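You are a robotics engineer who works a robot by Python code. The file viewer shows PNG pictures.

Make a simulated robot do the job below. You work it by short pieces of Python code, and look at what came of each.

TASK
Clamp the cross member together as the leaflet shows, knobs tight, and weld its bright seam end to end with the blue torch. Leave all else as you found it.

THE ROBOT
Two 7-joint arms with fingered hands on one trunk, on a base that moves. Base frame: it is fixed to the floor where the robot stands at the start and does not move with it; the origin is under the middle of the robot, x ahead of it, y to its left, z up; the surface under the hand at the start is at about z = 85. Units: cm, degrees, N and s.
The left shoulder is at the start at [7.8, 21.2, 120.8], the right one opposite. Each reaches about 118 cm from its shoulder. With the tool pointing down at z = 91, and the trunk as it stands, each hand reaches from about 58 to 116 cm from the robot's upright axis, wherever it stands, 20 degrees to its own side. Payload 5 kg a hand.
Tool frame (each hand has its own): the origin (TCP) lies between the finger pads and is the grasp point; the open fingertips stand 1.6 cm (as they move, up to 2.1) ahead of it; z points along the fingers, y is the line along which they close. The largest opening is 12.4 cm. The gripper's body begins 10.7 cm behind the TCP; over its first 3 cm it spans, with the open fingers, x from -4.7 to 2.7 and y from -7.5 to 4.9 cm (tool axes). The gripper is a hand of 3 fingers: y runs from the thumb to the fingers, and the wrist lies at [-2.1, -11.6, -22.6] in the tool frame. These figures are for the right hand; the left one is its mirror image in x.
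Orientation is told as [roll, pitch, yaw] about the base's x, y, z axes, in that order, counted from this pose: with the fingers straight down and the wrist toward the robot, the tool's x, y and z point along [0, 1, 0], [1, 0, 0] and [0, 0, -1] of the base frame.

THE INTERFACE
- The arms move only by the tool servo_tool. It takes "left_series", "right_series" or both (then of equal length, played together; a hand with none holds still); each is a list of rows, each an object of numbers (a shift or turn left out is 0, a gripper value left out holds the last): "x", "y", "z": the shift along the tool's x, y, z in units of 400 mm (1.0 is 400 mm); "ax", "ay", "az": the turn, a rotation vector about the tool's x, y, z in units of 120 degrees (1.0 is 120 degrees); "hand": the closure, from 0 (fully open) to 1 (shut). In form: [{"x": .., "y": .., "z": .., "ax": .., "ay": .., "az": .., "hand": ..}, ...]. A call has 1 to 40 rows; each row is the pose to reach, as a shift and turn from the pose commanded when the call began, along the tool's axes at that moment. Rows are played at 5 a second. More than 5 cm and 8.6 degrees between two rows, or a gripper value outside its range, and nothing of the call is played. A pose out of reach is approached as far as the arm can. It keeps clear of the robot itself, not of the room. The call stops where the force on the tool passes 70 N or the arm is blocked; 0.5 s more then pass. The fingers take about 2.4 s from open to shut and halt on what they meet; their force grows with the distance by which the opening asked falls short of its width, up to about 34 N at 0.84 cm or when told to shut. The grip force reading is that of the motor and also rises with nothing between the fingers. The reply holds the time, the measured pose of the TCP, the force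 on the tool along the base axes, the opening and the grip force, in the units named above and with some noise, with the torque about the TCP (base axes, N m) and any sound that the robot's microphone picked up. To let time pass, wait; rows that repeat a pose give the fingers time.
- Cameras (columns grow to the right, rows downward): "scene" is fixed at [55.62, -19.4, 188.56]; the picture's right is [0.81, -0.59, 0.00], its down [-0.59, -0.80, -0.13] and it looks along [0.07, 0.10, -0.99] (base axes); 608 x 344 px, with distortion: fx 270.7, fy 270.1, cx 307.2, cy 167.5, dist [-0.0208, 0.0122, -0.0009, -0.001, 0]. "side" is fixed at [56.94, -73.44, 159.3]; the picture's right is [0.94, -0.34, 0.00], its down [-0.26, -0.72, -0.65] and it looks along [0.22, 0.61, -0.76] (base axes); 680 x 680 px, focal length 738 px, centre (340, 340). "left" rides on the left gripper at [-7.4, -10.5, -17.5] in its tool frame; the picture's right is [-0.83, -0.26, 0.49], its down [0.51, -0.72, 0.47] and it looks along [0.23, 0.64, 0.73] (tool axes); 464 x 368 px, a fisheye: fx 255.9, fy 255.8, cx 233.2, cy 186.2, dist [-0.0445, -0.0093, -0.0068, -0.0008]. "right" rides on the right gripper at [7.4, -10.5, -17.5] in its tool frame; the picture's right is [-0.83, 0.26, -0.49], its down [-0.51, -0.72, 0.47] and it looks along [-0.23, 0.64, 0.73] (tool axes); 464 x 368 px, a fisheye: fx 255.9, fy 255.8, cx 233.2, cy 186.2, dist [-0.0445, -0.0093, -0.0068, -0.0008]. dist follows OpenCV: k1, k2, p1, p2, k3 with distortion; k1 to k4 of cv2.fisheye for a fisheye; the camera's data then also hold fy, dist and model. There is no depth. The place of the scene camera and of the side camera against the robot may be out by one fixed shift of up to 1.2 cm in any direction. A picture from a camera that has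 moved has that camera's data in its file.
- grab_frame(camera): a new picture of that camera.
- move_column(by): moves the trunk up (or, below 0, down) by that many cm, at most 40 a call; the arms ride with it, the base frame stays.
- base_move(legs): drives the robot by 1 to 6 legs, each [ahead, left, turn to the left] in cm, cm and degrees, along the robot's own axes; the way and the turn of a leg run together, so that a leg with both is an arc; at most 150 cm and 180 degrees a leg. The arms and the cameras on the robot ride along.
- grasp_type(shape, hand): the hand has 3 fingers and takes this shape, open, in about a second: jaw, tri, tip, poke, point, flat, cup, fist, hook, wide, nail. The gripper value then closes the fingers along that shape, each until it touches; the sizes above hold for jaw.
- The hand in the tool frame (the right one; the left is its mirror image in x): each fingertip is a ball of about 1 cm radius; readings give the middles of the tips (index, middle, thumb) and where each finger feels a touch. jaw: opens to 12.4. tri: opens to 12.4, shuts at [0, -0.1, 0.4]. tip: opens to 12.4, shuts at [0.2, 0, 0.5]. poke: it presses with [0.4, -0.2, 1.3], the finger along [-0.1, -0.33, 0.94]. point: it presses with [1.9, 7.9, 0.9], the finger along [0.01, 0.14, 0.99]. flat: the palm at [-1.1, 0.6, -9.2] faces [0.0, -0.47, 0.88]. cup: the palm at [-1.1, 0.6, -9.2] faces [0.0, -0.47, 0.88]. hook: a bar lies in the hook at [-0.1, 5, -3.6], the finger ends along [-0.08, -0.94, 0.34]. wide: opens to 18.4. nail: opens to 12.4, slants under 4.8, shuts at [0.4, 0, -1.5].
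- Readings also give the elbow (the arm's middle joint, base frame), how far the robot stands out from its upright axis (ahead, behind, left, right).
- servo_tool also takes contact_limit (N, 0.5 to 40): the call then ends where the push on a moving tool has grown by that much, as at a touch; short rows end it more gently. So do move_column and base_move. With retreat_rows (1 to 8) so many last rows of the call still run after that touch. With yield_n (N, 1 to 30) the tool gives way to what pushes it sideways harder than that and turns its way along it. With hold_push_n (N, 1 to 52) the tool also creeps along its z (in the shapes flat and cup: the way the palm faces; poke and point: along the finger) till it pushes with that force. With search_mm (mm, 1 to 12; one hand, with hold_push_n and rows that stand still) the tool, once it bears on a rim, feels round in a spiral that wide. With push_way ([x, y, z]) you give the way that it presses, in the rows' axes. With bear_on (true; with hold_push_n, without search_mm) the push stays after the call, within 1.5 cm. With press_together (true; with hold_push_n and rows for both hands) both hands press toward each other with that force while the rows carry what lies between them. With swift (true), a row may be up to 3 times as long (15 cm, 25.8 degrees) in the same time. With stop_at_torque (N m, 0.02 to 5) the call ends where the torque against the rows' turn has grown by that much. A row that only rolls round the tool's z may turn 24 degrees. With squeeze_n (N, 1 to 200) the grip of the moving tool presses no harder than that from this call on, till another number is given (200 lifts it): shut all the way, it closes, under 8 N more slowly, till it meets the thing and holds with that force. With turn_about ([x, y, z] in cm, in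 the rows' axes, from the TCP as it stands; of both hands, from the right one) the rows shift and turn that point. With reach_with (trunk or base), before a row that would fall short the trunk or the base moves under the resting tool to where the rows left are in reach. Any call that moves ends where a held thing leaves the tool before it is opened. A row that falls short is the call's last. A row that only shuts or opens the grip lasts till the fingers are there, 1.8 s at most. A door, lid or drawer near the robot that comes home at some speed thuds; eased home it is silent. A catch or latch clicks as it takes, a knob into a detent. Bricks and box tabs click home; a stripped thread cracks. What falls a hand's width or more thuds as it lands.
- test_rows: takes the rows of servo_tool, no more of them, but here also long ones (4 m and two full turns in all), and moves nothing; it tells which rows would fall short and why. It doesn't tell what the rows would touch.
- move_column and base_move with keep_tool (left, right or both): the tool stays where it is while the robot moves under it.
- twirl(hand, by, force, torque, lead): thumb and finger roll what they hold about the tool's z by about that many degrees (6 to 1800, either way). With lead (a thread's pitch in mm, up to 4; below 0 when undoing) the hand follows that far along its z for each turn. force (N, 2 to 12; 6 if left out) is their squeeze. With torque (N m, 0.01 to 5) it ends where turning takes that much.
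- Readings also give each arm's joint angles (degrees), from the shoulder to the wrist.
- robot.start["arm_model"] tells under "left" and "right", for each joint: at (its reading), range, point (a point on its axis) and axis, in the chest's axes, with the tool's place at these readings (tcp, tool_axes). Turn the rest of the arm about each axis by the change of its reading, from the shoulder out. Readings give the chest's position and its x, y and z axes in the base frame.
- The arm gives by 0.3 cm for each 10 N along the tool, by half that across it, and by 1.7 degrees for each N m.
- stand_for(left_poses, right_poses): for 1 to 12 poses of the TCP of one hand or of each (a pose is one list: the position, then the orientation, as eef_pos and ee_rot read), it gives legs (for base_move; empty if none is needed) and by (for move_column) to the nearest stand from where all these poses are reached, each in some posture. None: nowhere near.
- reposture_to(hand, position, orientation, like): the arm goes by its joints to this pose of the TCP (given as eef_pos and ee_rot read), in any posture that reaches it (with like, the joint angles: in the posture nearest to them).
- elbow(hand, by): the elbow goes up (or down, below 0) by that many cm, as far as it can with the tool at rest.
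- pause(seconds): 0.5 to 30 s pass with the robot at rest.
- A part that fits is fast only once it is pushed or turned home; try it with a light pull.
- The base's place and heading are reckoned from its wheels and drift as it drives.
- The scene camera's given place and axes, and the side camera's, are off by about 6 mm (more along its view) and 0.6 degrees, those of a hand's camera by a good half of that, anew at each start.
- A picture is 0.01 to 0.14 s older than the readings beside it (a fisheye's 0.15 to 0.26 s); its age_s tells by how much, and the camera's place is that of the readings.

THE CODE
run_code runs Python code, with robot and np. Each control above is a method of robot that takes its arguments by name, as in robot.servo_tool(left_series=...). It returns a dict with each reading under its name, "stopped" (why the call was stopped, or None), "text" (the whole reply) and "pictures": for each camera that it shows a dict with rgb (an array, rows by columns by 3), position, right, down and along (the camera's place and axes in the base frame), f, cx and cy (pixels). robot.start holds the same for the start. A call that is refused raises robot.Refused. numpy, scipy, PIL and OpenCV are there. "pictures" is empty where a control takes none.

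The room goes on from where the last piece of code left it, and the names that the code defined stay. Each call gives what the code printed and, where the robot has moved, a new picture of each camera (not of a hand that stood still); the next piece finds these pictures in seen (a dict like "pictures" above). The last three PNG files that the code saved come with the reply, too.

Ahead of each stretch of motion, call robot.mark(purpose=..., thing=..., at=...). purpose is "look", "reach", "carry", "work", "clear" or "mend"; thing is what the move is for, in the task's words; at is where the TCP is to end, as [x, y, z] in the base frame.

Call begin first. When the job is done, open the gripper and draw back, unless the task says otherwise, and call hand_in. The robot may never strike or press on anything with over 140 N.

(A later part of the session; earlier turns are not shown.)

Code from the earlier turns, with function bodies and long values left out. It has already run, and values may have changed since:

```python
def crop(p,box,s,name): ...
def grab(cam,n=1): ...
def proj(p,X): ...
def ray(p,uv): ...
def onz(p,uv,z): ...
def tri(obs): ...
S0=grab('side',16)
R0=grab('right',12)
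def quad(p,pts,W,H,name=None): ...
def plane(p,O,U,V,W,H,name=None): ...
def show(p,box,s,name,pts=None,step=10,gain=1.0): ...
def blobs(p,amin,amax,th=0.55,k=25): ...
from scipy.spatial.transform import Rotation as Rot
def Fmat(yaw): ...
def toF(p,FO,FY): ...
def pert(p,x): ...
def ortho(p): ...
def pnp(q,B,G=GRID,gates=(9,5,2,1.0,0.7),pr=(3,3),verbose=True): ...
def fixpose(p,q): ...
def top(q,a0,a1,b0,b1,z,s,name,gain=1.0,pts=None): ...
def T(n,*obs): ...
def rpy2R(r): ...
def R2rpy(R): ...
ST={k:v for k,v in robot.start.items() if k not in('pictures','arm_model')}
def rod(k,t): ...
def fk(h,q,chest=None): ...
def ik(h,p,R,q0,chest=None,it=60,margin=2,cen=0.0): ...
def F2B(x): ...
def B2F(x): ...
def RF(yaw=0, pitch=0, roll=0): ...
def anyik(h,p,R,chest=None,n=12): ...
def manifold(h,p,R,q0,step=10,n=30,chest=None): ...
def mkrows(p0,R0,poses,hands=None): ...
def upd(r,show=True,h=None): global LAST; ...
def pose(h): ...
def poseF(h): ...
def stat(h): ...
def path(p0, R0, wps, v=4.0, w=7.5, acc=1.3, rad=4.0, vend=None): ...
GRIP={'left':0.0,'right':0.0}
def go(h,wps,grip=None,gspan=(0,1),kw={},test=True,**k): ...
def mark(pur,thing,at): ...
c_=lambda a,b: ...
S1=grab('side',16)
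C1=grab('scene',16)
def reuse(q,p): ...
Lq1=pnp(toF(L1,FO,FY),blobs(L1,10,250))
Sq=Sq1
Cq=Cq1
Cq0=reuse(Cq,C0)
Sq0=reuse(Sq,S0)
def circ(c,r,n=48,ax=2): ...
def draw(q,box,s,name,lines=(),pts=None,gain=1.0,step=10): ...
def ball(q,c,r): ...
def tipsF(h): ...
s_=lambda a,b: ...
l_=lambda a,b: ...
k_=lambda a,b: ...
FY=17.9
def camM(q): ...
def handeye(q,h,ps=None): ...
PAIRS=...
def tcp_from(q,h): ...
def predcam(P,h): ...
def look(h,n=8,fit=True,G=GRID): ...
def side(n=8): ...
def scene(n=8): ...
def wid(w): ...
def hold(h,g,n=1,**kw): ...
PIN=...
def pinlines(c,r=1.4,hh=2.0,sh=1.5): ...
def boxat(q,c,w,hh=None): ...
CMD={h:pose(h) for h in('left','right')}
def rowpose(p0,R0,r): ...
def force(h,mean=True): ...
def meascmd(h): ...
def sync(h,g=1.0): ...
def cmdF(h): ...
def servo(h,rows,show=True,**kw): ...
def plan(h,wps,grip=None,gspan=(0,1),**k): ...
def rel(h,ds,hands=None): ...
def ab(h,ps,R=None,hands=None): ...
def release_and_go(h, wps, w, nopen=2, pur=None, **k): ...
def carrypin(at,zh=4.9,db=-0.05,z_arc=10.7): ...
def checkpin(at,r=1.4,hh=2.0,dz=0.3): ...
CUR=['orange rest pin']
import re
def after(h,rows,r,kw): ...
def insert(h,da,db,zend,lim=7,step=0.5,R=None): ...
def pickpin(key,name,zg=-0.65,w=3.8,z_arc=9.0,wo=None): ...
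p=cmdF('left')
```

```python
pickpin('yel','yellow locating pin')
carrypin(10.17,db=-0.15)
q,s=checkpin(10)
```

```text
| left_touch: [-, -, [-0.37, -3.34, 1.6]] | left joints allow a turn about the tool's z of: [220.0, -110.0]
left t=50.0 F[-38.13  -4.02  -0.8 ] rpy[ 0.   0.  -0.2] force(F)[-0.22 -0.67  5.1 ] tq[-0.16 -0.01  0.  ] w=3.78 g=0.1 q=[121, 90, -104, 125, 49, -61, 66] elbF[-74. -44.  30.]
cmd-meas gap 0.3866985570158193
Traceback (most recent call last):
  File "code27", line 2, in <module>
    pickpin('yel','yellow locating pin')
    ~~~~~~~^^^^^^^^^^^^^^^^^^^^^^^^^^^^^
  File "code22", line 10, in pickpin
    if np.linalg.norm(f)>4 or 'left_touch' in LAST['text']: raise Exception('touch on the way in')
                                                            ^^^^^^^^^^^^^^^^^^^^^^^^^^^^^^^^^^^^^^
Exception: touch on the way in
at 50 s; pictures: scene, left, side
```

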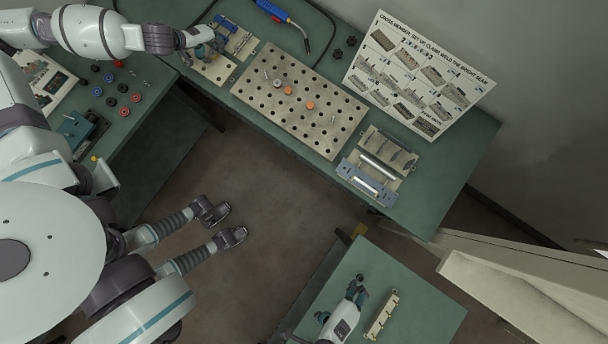

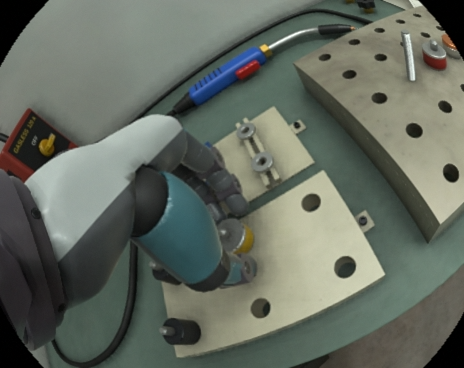

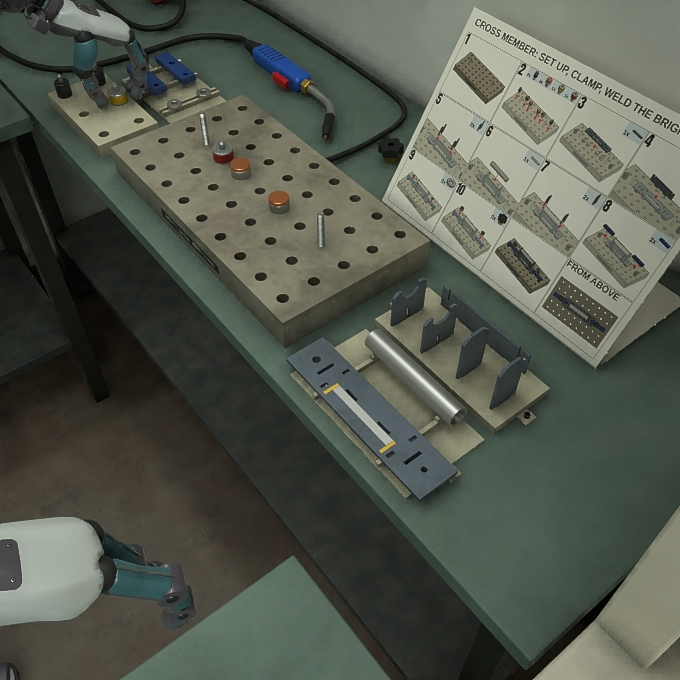

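```python
KP={h:np.diag([.1**2]*3+[np.radians(.15)**2]*3) for h in CMD}
def skew(v): return np.array([[0,-v[2],v[1]],[v[2],0,-v[0]],[-v[1],v[0],0]])
def kprop(h,dp,ang):
    A=np.eye(6);A[:3,3:]=-skew(dp); L=np.linalg.norm(dp)+ang*.5
    KP[h]=A@KP[h]@A.T+np.diag([.015**2+L*.012**2]*3+[np.radians(.015)**2*(1+L)]*3)
def kupd(h):
    p,R=CMD[h]; pm,Rm=meascmd(h); f=np.linalg.norm(force(h)); tq=np.linalg.norm(ST[h+'_ft_torque'])
    y=np.r_[pm-p,Rot.from_matrix(Rm@R.T).as_rotvec()]
    if np.linalg.norm(y[:3])>0.3: print('cmd-meas gap',Fmat(FY).T@y[:3]); KP[h][:3,:3]+=np.eye(3)*(np.linalg.norm(y[:3])/2)**2*(f<3)
    N=np.diag([(.07+.02*max(f-2,0))**2]*3+[np.radians(.13+1.7*max(tq-.05,0))**2]*3)
    K=KP[h]@np.linalg.inv(KP[h]+N); x=K@y; KP[h]=(np.eye(6)-K)@KP[h]
    CMD[h]=(p+x[:3],Rot.from_rotvec(x[3:]).as_matrix()@R)
def after(h,rows,r,kw):
    old=CMD[h]
    if any(k in kw for k in('hold_push_n','yield_n','turn_about')):
        Rk=rowpose(*CMD[h],rows[-1])[1]; sync(h,1.0)
        if 'yield_n' not in kw and not r.get('stopped'): CMD[h]=(CMD[h][0],Rk)
        else: KP[h][3:,3:]+=np.eye(3)*np.radians(.4)**2
        KP[h][:3,:3]+=np.eye(3)*.2**2
    elif r.get('stopped'):
        m=re.search(r'row (\d+)',r['stopped'])
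        if m and "on the row's line" in r['stopped'] and 'retreat_rows' not in kw:
            k=int(m.group(1))-1; A=rowpose(*CMD[h],rows[k-1]) if k else CMD[h]; B=rowpose(*CMD[h],rows[k])
            pm=meascmd(h)[0]; d=B[0]-A[0]; u=(pm-A[0])@d/max(d@d,1e-9)
            CMD[h]=(A[0]+min(u,1)*d,A[1]); KP[h][:3,:3]+=np.eye(3)*.06**2+np.outer(d,d)/max(d@d,1e-9)*.25**2
        else: sync(h,1.0); KP[h]+=np.diag([.25**2]*3+[np.radians(.4)**2]*3)
    else:
        CMD[h]=rowpose(*CMD[h],rows[-1])
        kprop(h,CMD[h][0]-old[0],np.degrees(Rot.from_matrix(CMD[h][1]@old[1].T).magnitude())); kupd(h)
    g=[x['hand'] for x in rows if 'hand' in x]
    if g: GRIP[h]=g[-1]
sync('left',0.8); print(cmdF('left'))
servo('left',ab('left',[(-38.33,-4.1,-0.65)]*3,hands=[wid(3.4),1,1]),squeeze_n=20)
carrypin(10.17,db=-0.15)
q,s=checkpin(10)
```

```text
[-38.17  -4.03  -0.89]
  | left_mean force: [-3.25, -1.06, 0.07] | left_touch: [[-0.85, 1.52, 0.35], [0.82, 1.65, 0.33], [-0.09, -1.37, 0.3]] | right_mean force: [0.18, -0.02, 0.24] | left joints allow a turn about the tool's z of: [220.0, -110.0]
left t=51.1 F[-38.36  -4.23  -0.63] rpy[ 0.   0.  -0.1] force(F)[ 0.16 -3.41  0.6 ] tq[-0.05  0.02  0.01] w=2.83 g=19.6 q=[121, 90, -104, 126, 49, -61, 66] elbF[-74. -44.  30.]
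  | left_touch: [[-0.82, 1.7, 0.34], [0.92, 1.7, 0.33], [0.14, -1.15, 0.31]] | left joints allow a turn about the tool's z of: [240.0, -100.0]
left t=55.7 F[10.13 -0.18  4.98] rpy[ 0.   0.  -0.1] force(F)[-0.22 -0.35 -1.7 ] tq[-0.01 -0.04  0.  ] w=2.81 g=19.8 q=[125, 30, -101, 104, 55, -83, 96] elbF[-36. -15.  34.]
n 22 rms 0.08 x [ 0.01 -0.02  0.12 -0.08  0.03  0.06]
vision TCP [10.13 -0.24  5.09] minus reading [-0.01 -0.06  0.11] rot [-0.08  0.03  0.06]
at 56 s; pictures: scene, left, side, a.png, b.png
```

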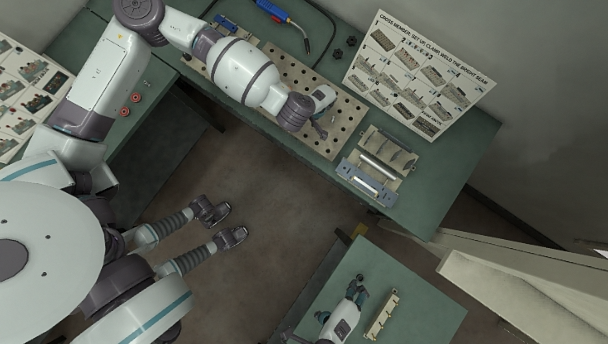

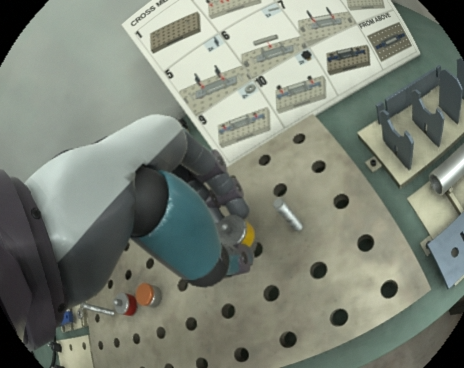

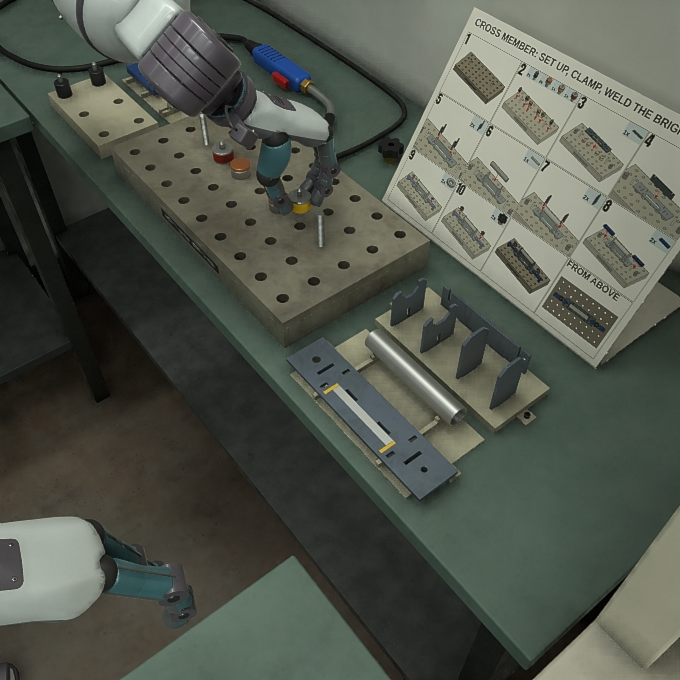

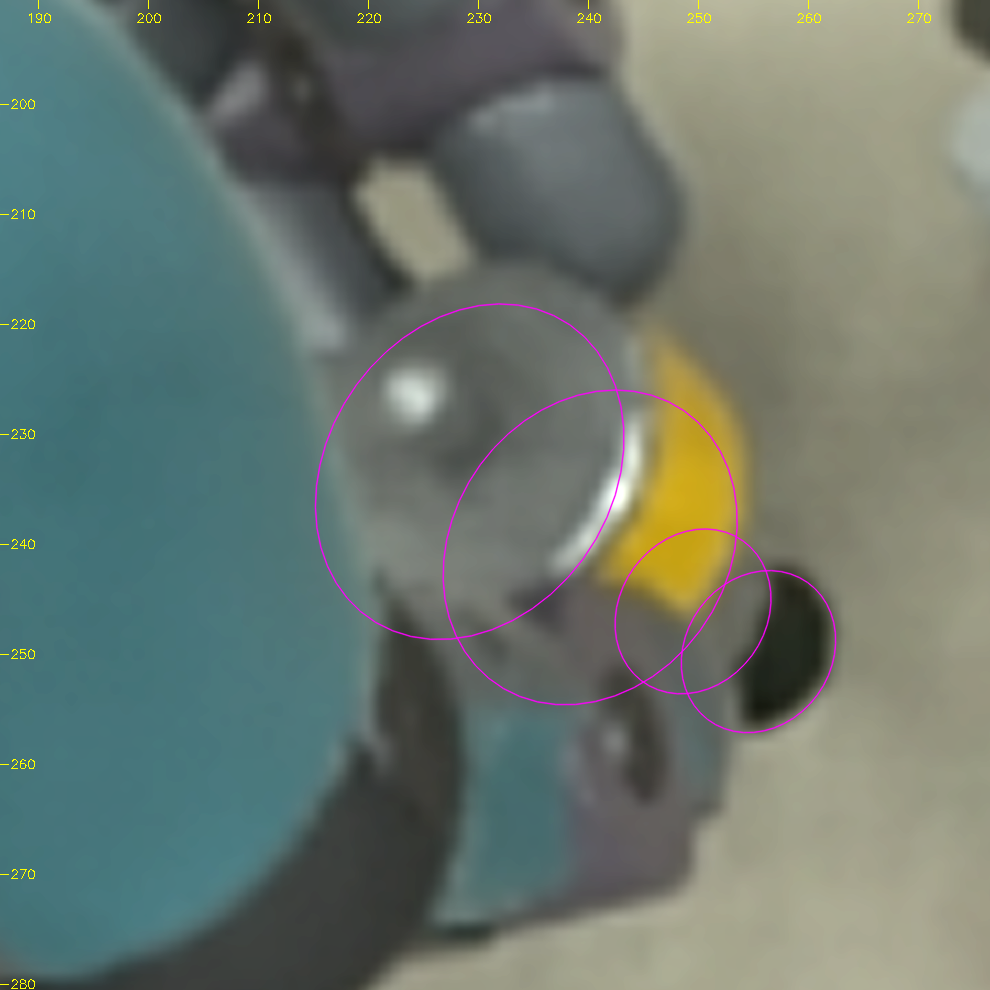

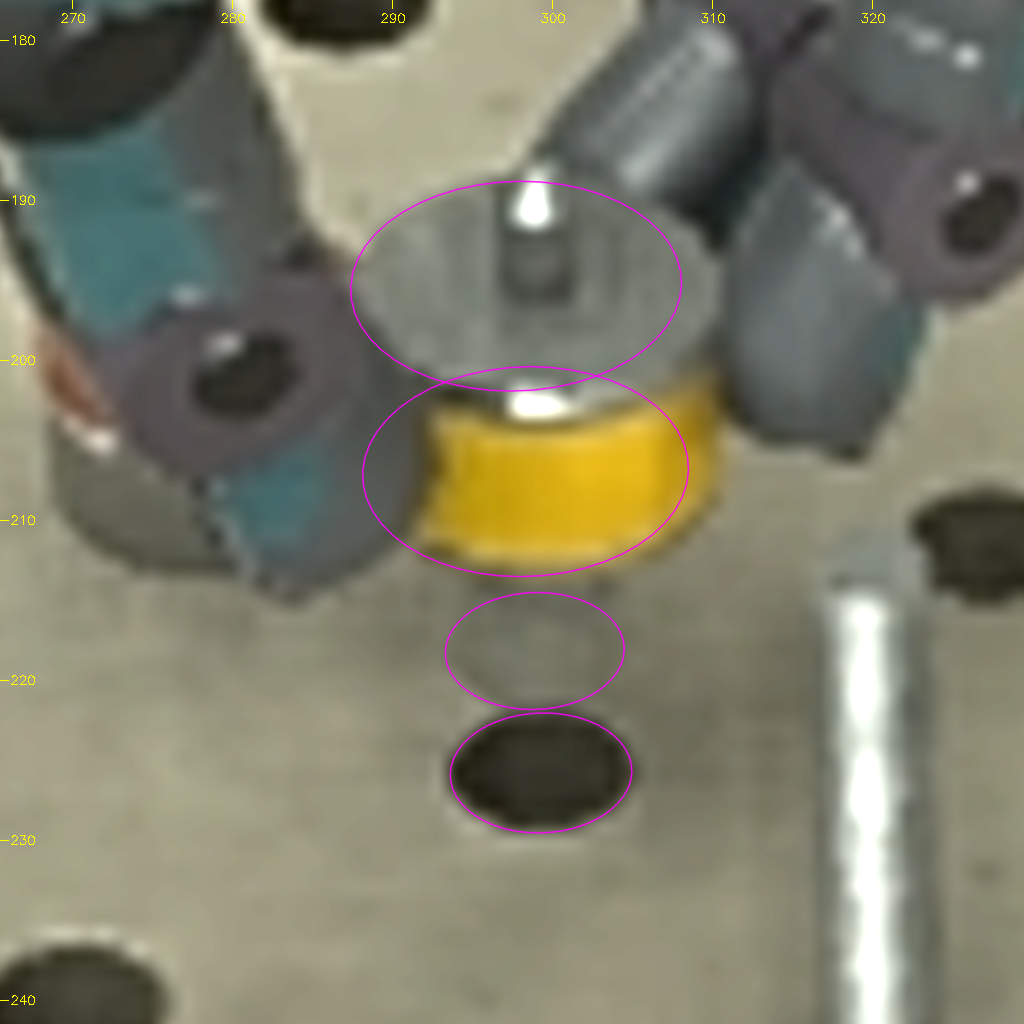

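```python
r=insert('left',-0.02,-0.18,1.1,R=RF(0),lim=8)
```

```text
STOPPED: stopped in row 8 (left hand): the force on the tool changed by as much as was asked; the commanded pose now lies on the row's line, as far along as the tool got
  | left_touch: [[-0.82, 1.68, 0.43], [1.01, 1.7, 0.31], [0.08, -1.19, 0.25]] | left joints allow a turn about the tool's z of: [240.0, -90.0] | stopped in row 8 (left hand): the force on the tool changed by as much as was asked; the commanded pose now lies on the row's line, as far along as the tool got
left t=58.1 F[10.1  -0.29  1.62] rpy[ 0.  -0.2 -0.1] force(F)[1.12 1.53 0.7 ] tq[ 0.09 -0.06  0.01] w=2.82 g=20.8 q=[124, 30, -103, 104, 53, -82, 98] elbF[-36. -15.  33.]
at 58 s; pictures: scene, left, side
```

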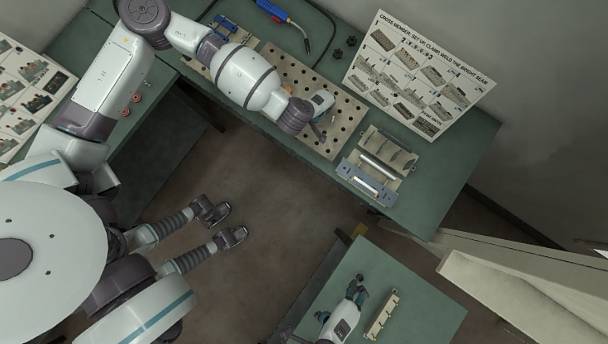

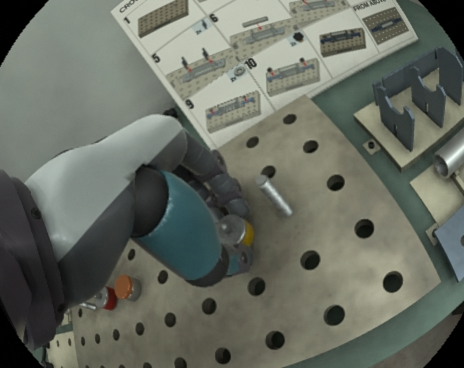

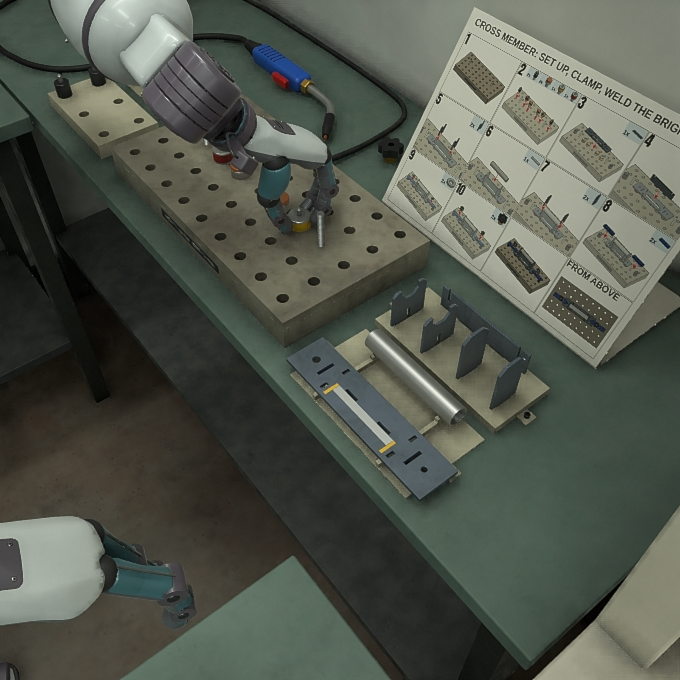

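```python
s=side(16)
L=[]
for k in('kF','kB'):
    a,b=PIN[k]; L+=[circ((a,b,-2.45),1.15),circ((a,b,0.3),1.15),circ((a,b,1.4),.3)]
draw(s,(40,55,120,110),16,'a.png',L,gain=1.8,step=5)
draw(Lq1,(140,250,200,330),12,'b.png',L,gain=1.8,step=5)
draw(Cq0,(175,30,215,70),20,'c.png',L,gain=1.8,step=5);
```

```text
at 58 s; pictures: a.png, b.png, c.png
```

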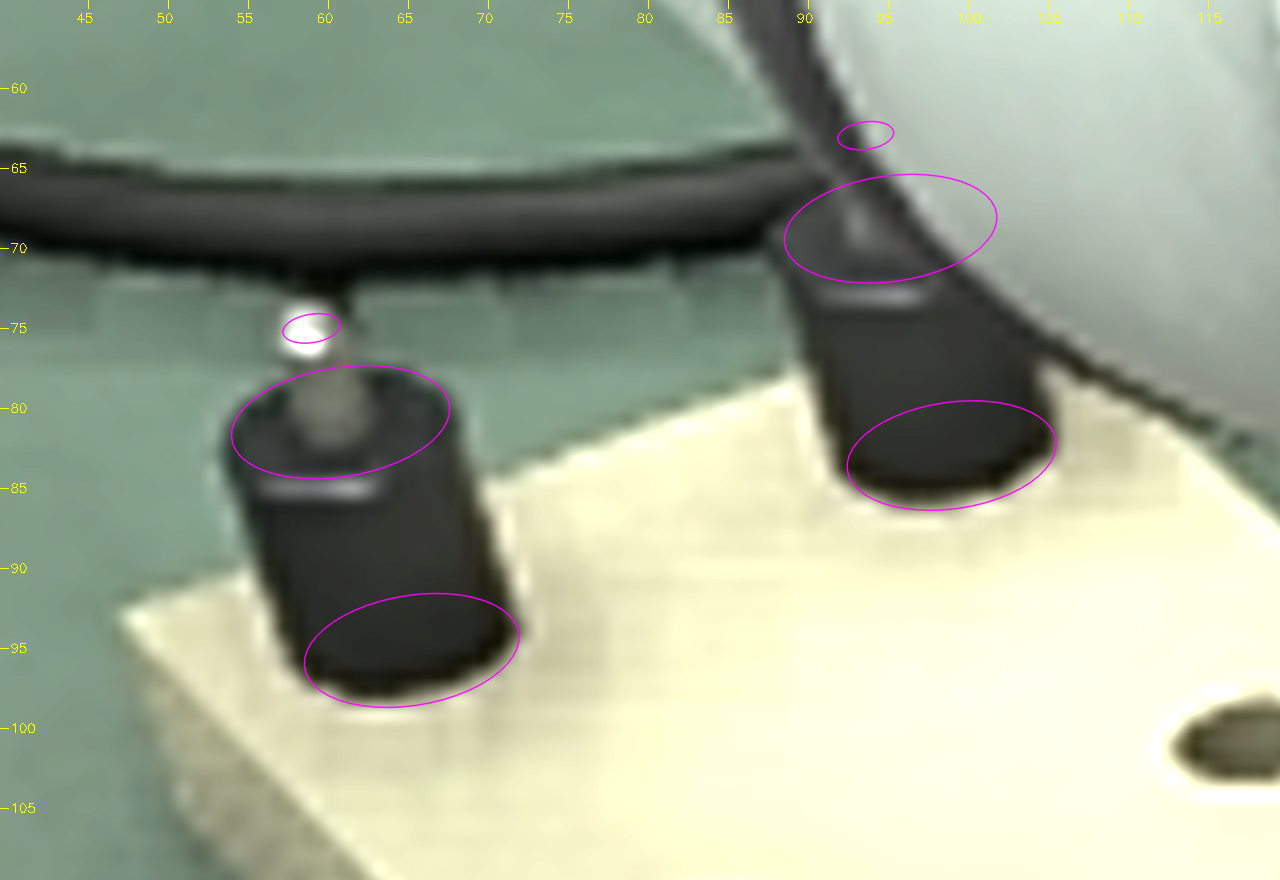

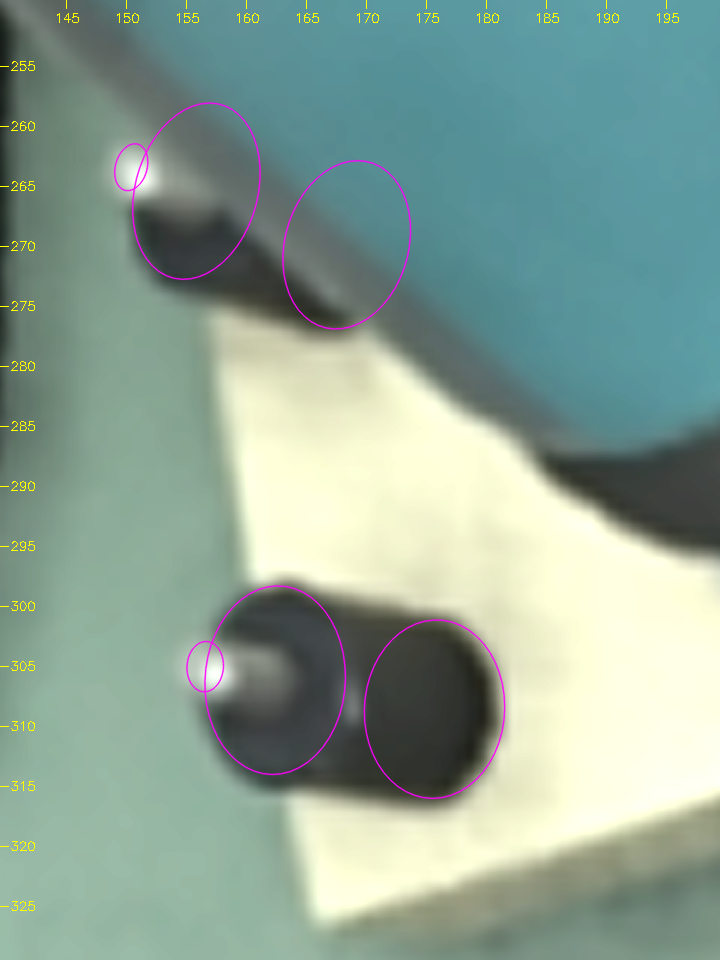

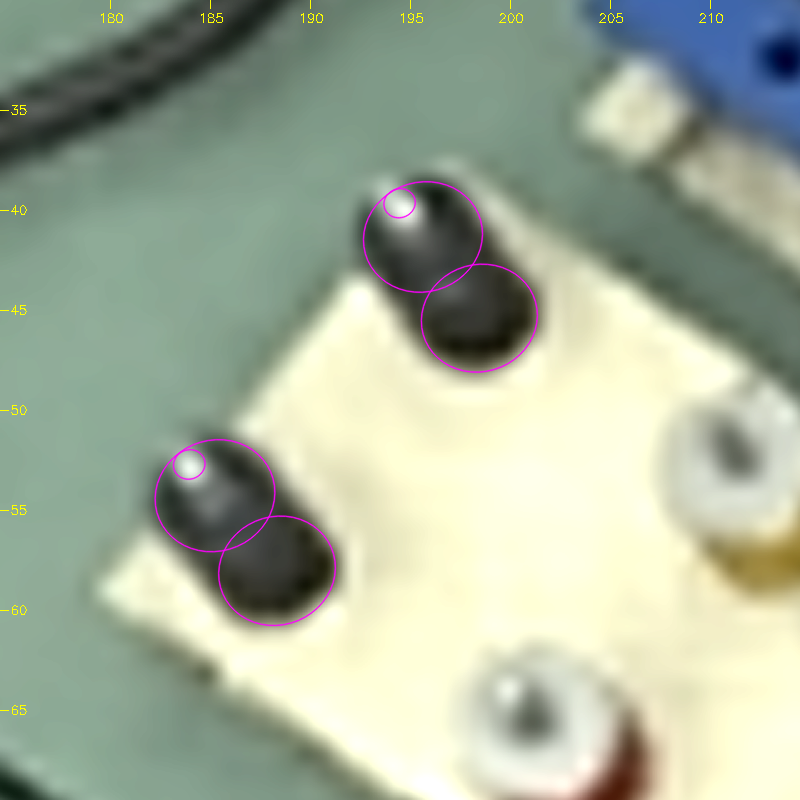

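```python
PIN['kF']=(-45.96,-10.5);PIN['kB']=(-46.0,-4.0)
def pickpin(key,name,zg=-0.65,w=3.8,z_arc=9.0,wo=None):
    a,b=PIN[key]; b-=0.15; a+=0.1
    p=cmdF('left')
    mark('clear',CUR[0],(p[0],p[1],p[2]+4))
    hold('left',wid(wo or w),2,show=False)
    mark('reach',name,(a,b,zg)); CUR[0]=name
    go('left',[((p[0],p[1],z_arc),RF(0)),((a,b,z_arc),RF(0)),((a,b,zg),RF(0))],rad=4,acc=1.0,grip=wid(w),gspan=(0.25,0.6))
    f=force('left')
    if np.linalg.norm(f)>5: raise Exception('touch on the way in')
    servo('left',[{'hand':1.0},{'hand':1.0},{'hand':1.0}],squeeze_n=20)
pickpin('kF','black heel pin',zg=-0.3,w=3.4,wo=3.9,z_arc=9.5)
carrypin(20.12,db=-0.2,zh=5.3,z_arc=11.2)
q,s=checkpin(20,r=1.25,hh=2.7,dz=0.6)
```

```text
| left joints allow a turn about the tool's z of: [220.0, -110.0]
left t=64.6 F[-45.69 -10.85  -0.25] rpy[ 0.  -0.1 -0.1] force(F)[0.95 0.33 0.7 ] tq[0.03 0.02 0.  ] w=3.26 g=0.1 q=[129, 104, -110, 131, 50, -59, 56] elbF[-76. -56.  28.]
  | left_mean force: [0.58, 0.01, 0.13] | left_touch: [[-0.63, 1.07, 0.51], [0.9, 1.19, 0.42], [0.2, -1.18, 0.34]] | right_mean force: [-0.2, -0.1, -0.1] | left joints allow a turn about the tool's z of: [220.0, -110.0]
left t=66.2 F[-45.69 -10.82  -0.25] rpy[ 0.  -0.1 -0.1] force(F)[0.72 0.29 0.1 ] tq[ 0.04  0.02 -0.03] w=1.56 g=13.8 q=[129, 104, -110, 131, 50, -59, 56] elbF[-76. -56.  28.]
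  | left_touch: [[-0.62, 0.99, 0.51], [0.89, 1.2, 0.53], [0.12, -1.07, 0.31]] | left joints allow a turn about the tool's z of: [220.0, -110.0]
left t=71.7 F[19.99  0.22  5.04] rpy[ 0.   0.  -0.1] force(F)[ 0.13  0.06 -1.2 ] tq[-0.04  0.   -0.02] w=1.48 g=20.1 q=[124, 18, -100, 92, 57, -84, 96] elbF[-26. -14.  34.]
cmd-meas gap [-0.13  0.42 -0.26]
n 16 rms 0.06 x [ 0.05 -0.24 -0.09 -0.03  0.15  0.06]
vision TCP [19.98 -0.04  4.97] minus reading [-0.01 -0.26 -0.07] rot [-0.03  0.15  0.06]
at 72 s; pictures: scene, left, side, a.png, b.png
```

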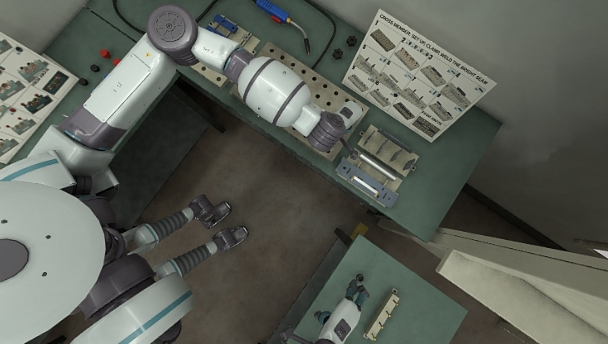

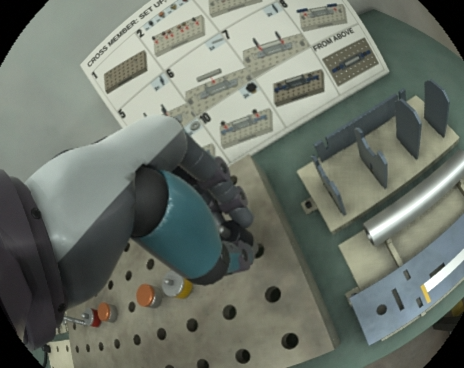

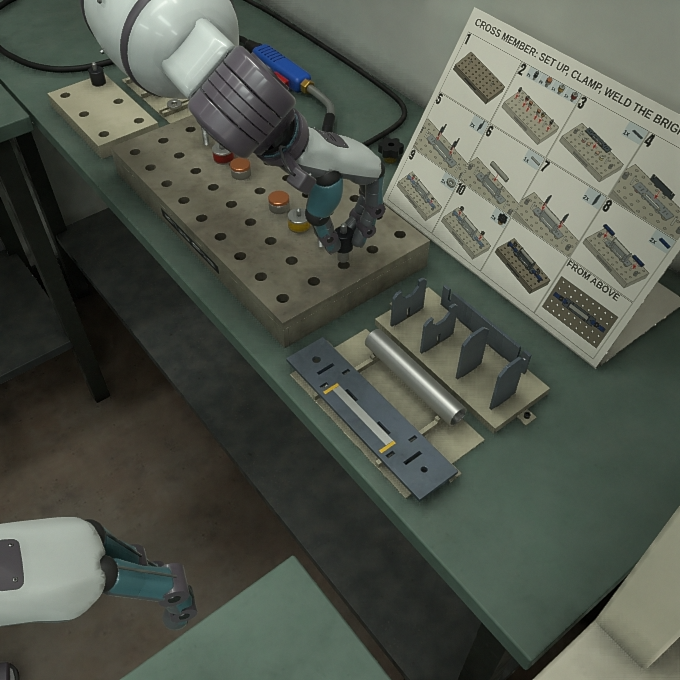

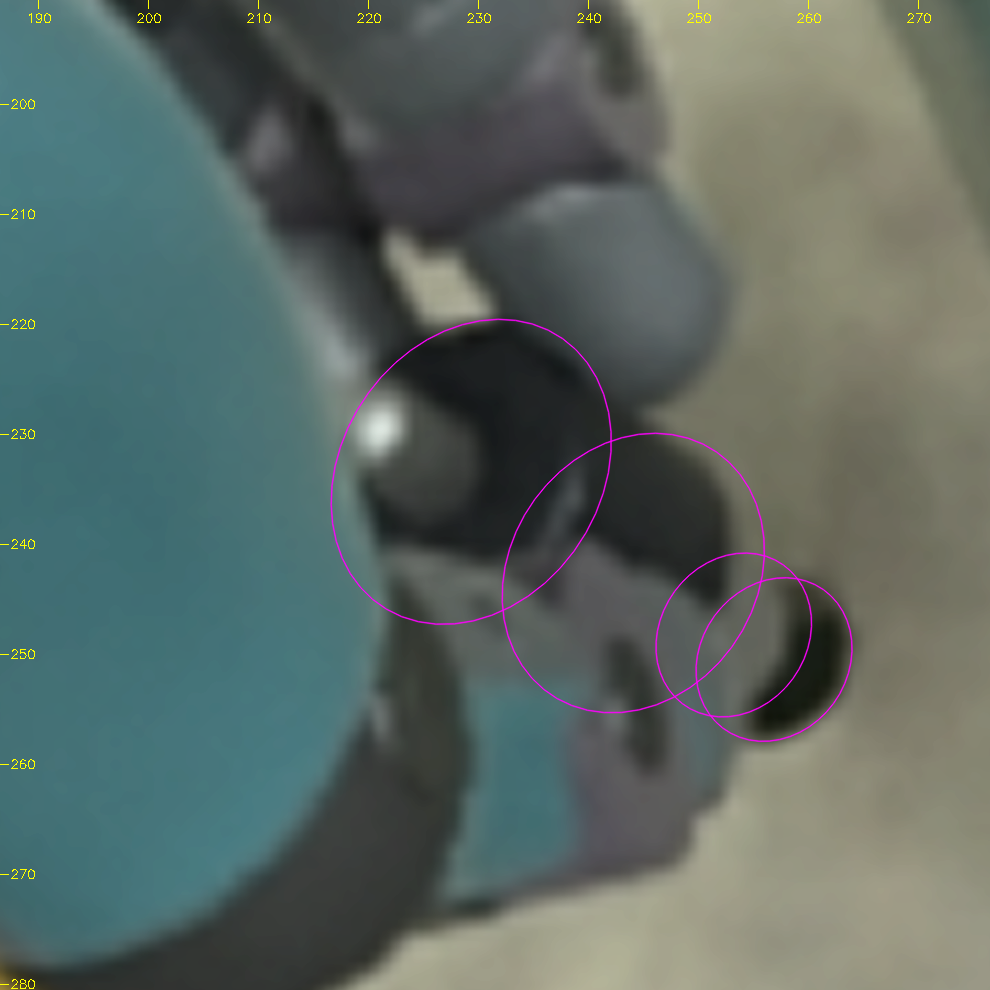

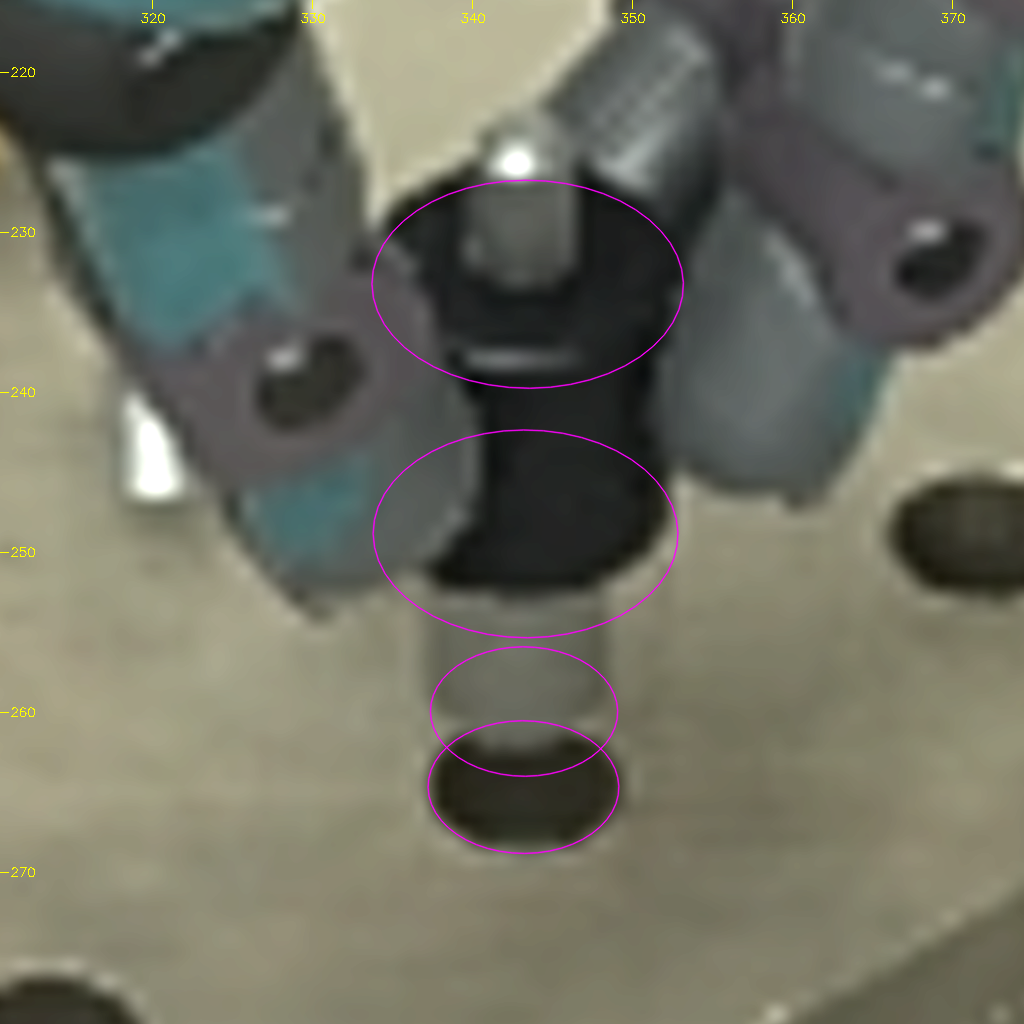

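```python
r=insert('left',0.12,0.0,1.5,lim=8)
assert poseF('left')[0][2]<2.45
pickpin('kB','second black heel pin',zg=-0.3,w=3.4,wo=3.6,z_arc=9.5)
carrypin(-19.87,db=-0.15,zh=5.3,z_arc=9)
q,s=checkpin(-20,r=1.2,hh=2.6,dz=0.65)
```

```text
STOPPED: stopped in row 8 (left hand): the force on the tool changed by as much as was asked; the commanded pose now lies on the row's line, as far along as the tool got
  | left_touch: [[-0.69, 0.9, 0.48], [0.82, 1.2, 0.35], [0.2, -1.19, 0.31]] | left joints allow a turn about the tool's z of: [230.0, -110.0] | stopped in row 8 (left hand): the force on the tool changed by as much as was asked; the commanded pose now lies on the row's line, as far along as the tool got
left t=74.1 F[20.23  0.23  2.13] rpy[ 0.  -0.1 -0.1] force(F)[ 1.05 -0.34 -0.9 ] tq[-0.01 -0.03  0.01] w=1.5 g=20.0 q=[123, 18, -101, 92, 55, -82, 97] elbF[-25. -14.  32.]
  | left joints allow a turn about the tool's z of: [210.0, -120.0]
left t=81.1 F[-45.94  -4.62  -0.32] rpy[0.  0.  0.5] force(F)[ 0.12  0.7  -0.3 ] tq[ 0.01 -0.    0.  ] w=3.31 g=0.1 q=[123, 98, -104, 123, 53, -56, 56] elbF[-76. -50.  30.]
cmd-meas gap [-0.04 -0.47 -0.02]
  | left_mean force: [1.39, 0.14, 0.04] | left_touch: [[-0.85, 1.27, 0.48], [0.88, 1.37, 0.4], [0.15, -0.93, 0.31]] | right_mean force: [0.06, 0.06, -0.09] | left joints allow a turn about the tool's z of: [210.0, -120.0]
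left t=82.9 F[-45.86  -4.58  -0.5 ] rpy[-0.1 -0.1  0.5] force(F)[0.24 1.39 0.5 ] tq[ 0.02  0.   -0.04] w=1.72 g=14.1 q=[123, 98, -104, 123, 53, -56, 56] elbF[-76. -50.  30.]
  | left_touch: [[-0.83, 1.22, 0.5], [0.87, 1.41, 0.52], [0.01, -0.92, 0.25]] | left joints allow a turn about the tool's z of: [230.0, -100.0]
left t=86.2 F[-19.69  -0.03   5.32] rpy[ 0.  -0.2 -0.2] force(F)[ 0.95 -0.31 -1.1 ] tq[-0.02  0.02  0.03] w=1.57 g=19.8 q=[127, 67, -103, 122, 53, -75, 80] elbF[-63. -28.  33.]
n 25 rms 0.04 x [-0.08 -0.03  0.07 -0.19 -0.01  0.03]
vision TCP [-19.78  -0.12   5.36] minus reading [-0.08 -0.09  0.04] rot [-0.19 -0.01  0.03]
at 86 s; pictures: scene, left, side, a.png, b.png
```

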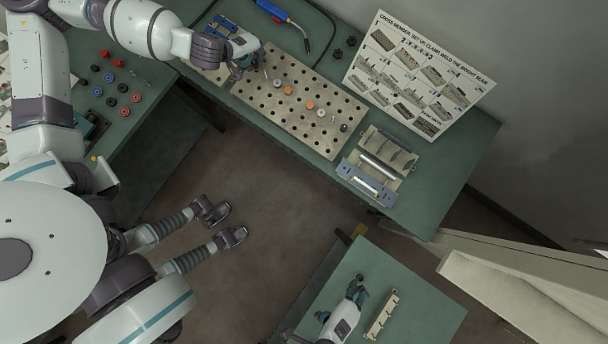

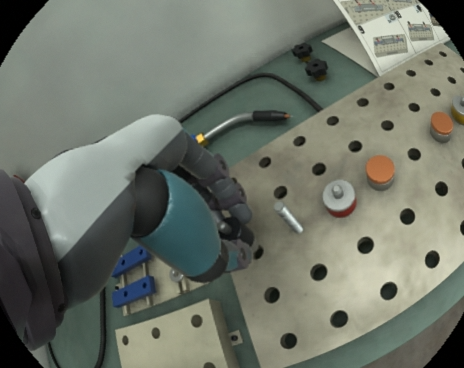

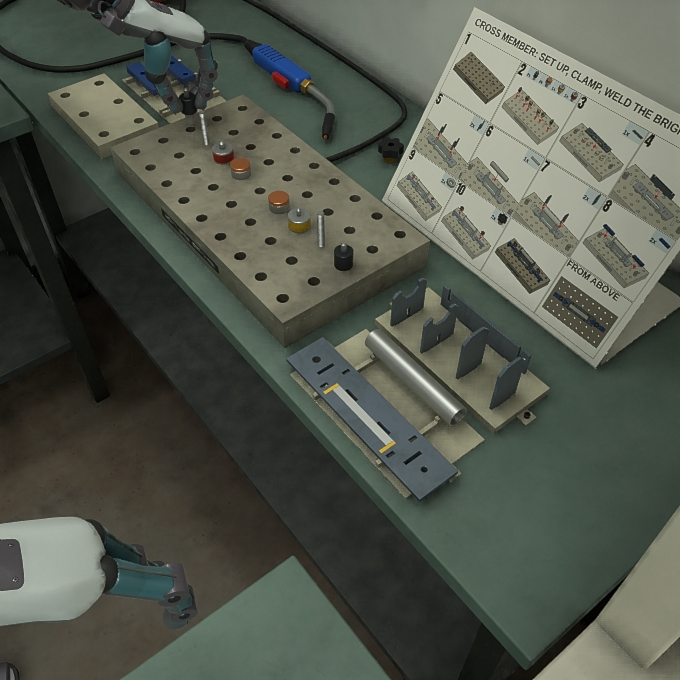

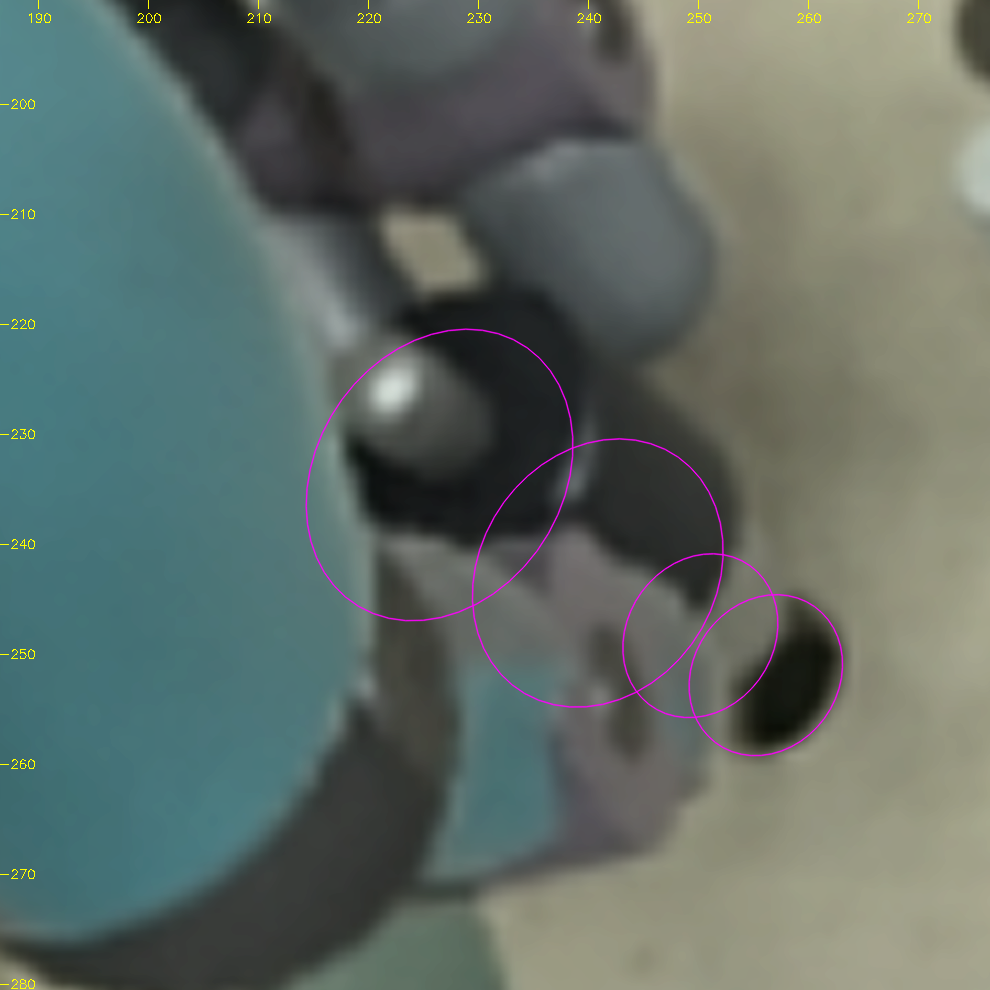

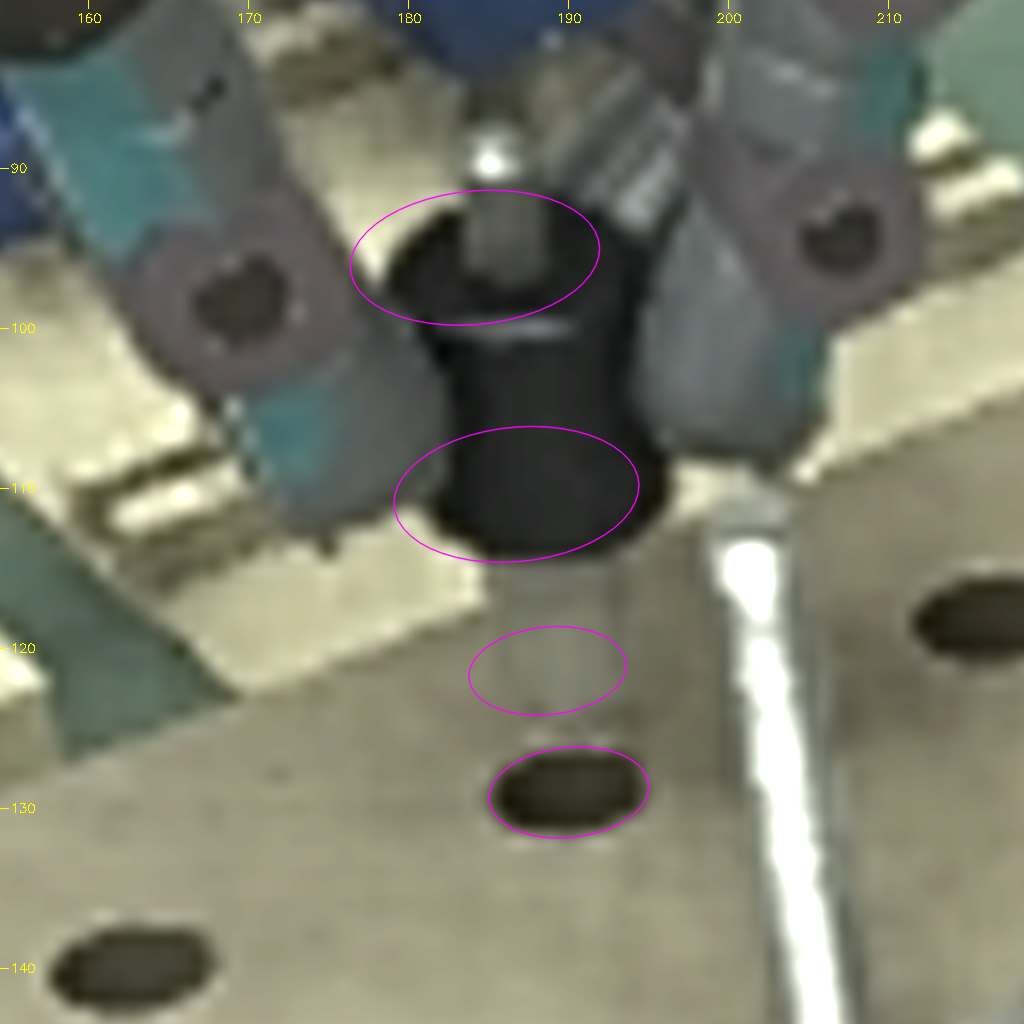

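```python
r=insert('left',-0.03,-0.18,1.4,lim=8,R=RF(0))
D=[]
for q,(p,R) in PAIRS['left']:
    pv,Rv=tcp_from(q,'left'); D.append(np.r_[B2F(p),pv-B2F(p),np.degrees(Rot.from_matrix(Rv@(Fmat(FY).T@R).T).as_rotvec())])
D=np.array(D);print(D)
A=np.c_[np.ones(len(D)),D[:,0]]; print(np.linalg.lstsq(A,D[:,3:],rcond=None)[0].round(4)*[[1],[100]])
```

```text
STOPPED: stopped in row 8 (left hand): the force on the tool changed by as much as was asked; the commanded pose now lies on the row's line, as far along as the tool got
  | left_touch: [[-0.89, 1.28, 0.46], [0.9, 1.39, 0.59], [0.1, -1.05, 0.34]] | left joints allow a turn about the tool's z of: [230.0, -100.0] | stopped in row 8 (left hand): the force on the tool changed by as much as was asked; the commanded pose now lies on the row's line, as far along as the tool got
left t=88.5 F[-19.96  -0.2    2.02] rpy[ 0.  -0.2 -0.2] force(F)[-1.87  0.39  0.6 ] tq[ 0.05  0.   -0.01] w=1.56 g=19.7 q=[125, 66, -105, 122, 50, -72, 82] elbF[-63. -28.  32.]
[[ 12.92  -9.11   8.07   0.    -0.13   0.03   0.05  -0.03   0.01]
 [-29.71 -10.01   7.77   0.    -0.     0.    -0.    -0.     0.  ]
 [-30.95 -10.35  -0.24  -0.08  -0.06  -0.01  -0.02   0.    -0.13]
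 [-30.87 -10.52  -0.57  -0.14   0.01  -0.06   0.08   0.01  -0.09]
 [  4.97   0.21   4.85  -0.13  -0.21  -0.08  -0.1    0.12  -0.19]
 [ -5.05   0.     4.94  -0.08  -0.03   0.16  -0.05  -0.    -0.18]
 [-38.42 -10.69  -0.67  -0.05   0.07  -0.1    0.08  -0.01   0.04]
 [ -9.96   0.01   4.82   0.09  -0.08  -0.03  -0.02   0.04   0.04]
 [ -9.8   -0.15   3.79  -0.12  -0.08  -0.12  -0.1   -0.02   0.  ]
 [ 10.13  -0.18   4.98  -0.01  -0.06   0.11  -0.08   0.03   0.06]
 [ 19.99   0.22   5.04  -0.01  -0.26  -0.07  -0.03   0.15   0.06]
 [-19.69  -0.03   5.32  -0.08  -0.09   0.04  -0.19  -0.01   0.03]]
[[-0.04 -0.11 -0.   -0.04  0.04 -0.02]
 [ 0.09 -0.37  0.09 -0.11  0.15  0.07]]
at 88 s; pictures: scene, left, side
```

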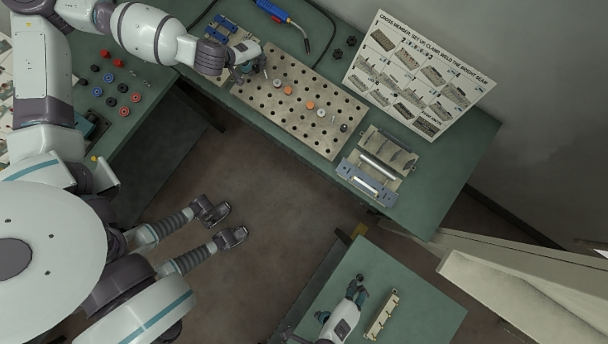

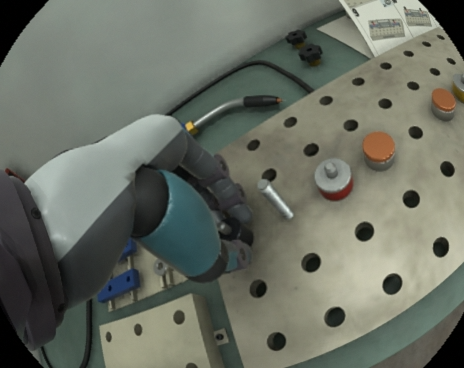

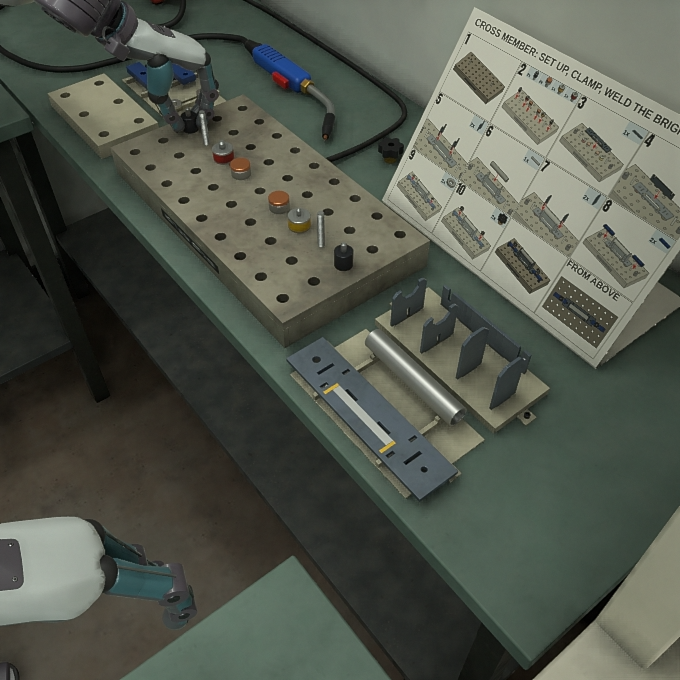

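```python
s_=lambda a,b:(30+a/10-.5,30+b/10-.5)
l_=lambda a,b:(180+a/8-.5,160+b/8-.5)
k_=lambda a,b:(170+a/13-.5,20+b/13-.5)
Sq1=reuse(Sq,S1);Cq1=reuse(Cq,C1)
pv,Rv=tcp_from(Lq1,'left')
for n,o in [('idx DIP',((Sq1,s_(965,403)),(Lq1,l_(432,152)),(Cq1,k_(705,432)))),('idx PIP',((Sq1,s_(963,205)),(Lq1,(216.3,153)),(Cq1,k_(660,327)))),('th',((Sq1,s_(347,510)),(Lq1,l_(565,925)),(Cq1,k_(452,742))))]:
    X=T(n,*o);print(Rv.T@(X-pv))
show(R0,(180,110,400,350),5,'a.png',gain=1.2)
show(S0,(40,490,230,650),7,'b.png',gain=1.6)
L=[circ((a,-3.74,-2.2),1.4,ax=0) for a in(30.6,46.6)]
draw(Sq0,(340,310,500,450),9,'c.png',L,gain=1.3);
```

```text
idx DIP [-28.33  -4.62   8.53] [array([ 2.7, -1.9]), array([-7.9,  0.6]), array([0.7, 3.1])]
[-1.37  5.4  -0.77]
idx PIP [-28.4   -3.93  11.81] [array([ 2.1, -3.6]), array([-12.4,   3.1]), array([2.3, 4.3])]
[-1.29  6.09 -4.04]
th [-28.44 -14.92  10.03] [array([-0.4, -0.1]), array([0.1, 0.7]), array([ 0.3, -0.1])]
[-1.27 -4.91 -2.27]
at 88 s; pictures: a.png, b.png, c.png
```

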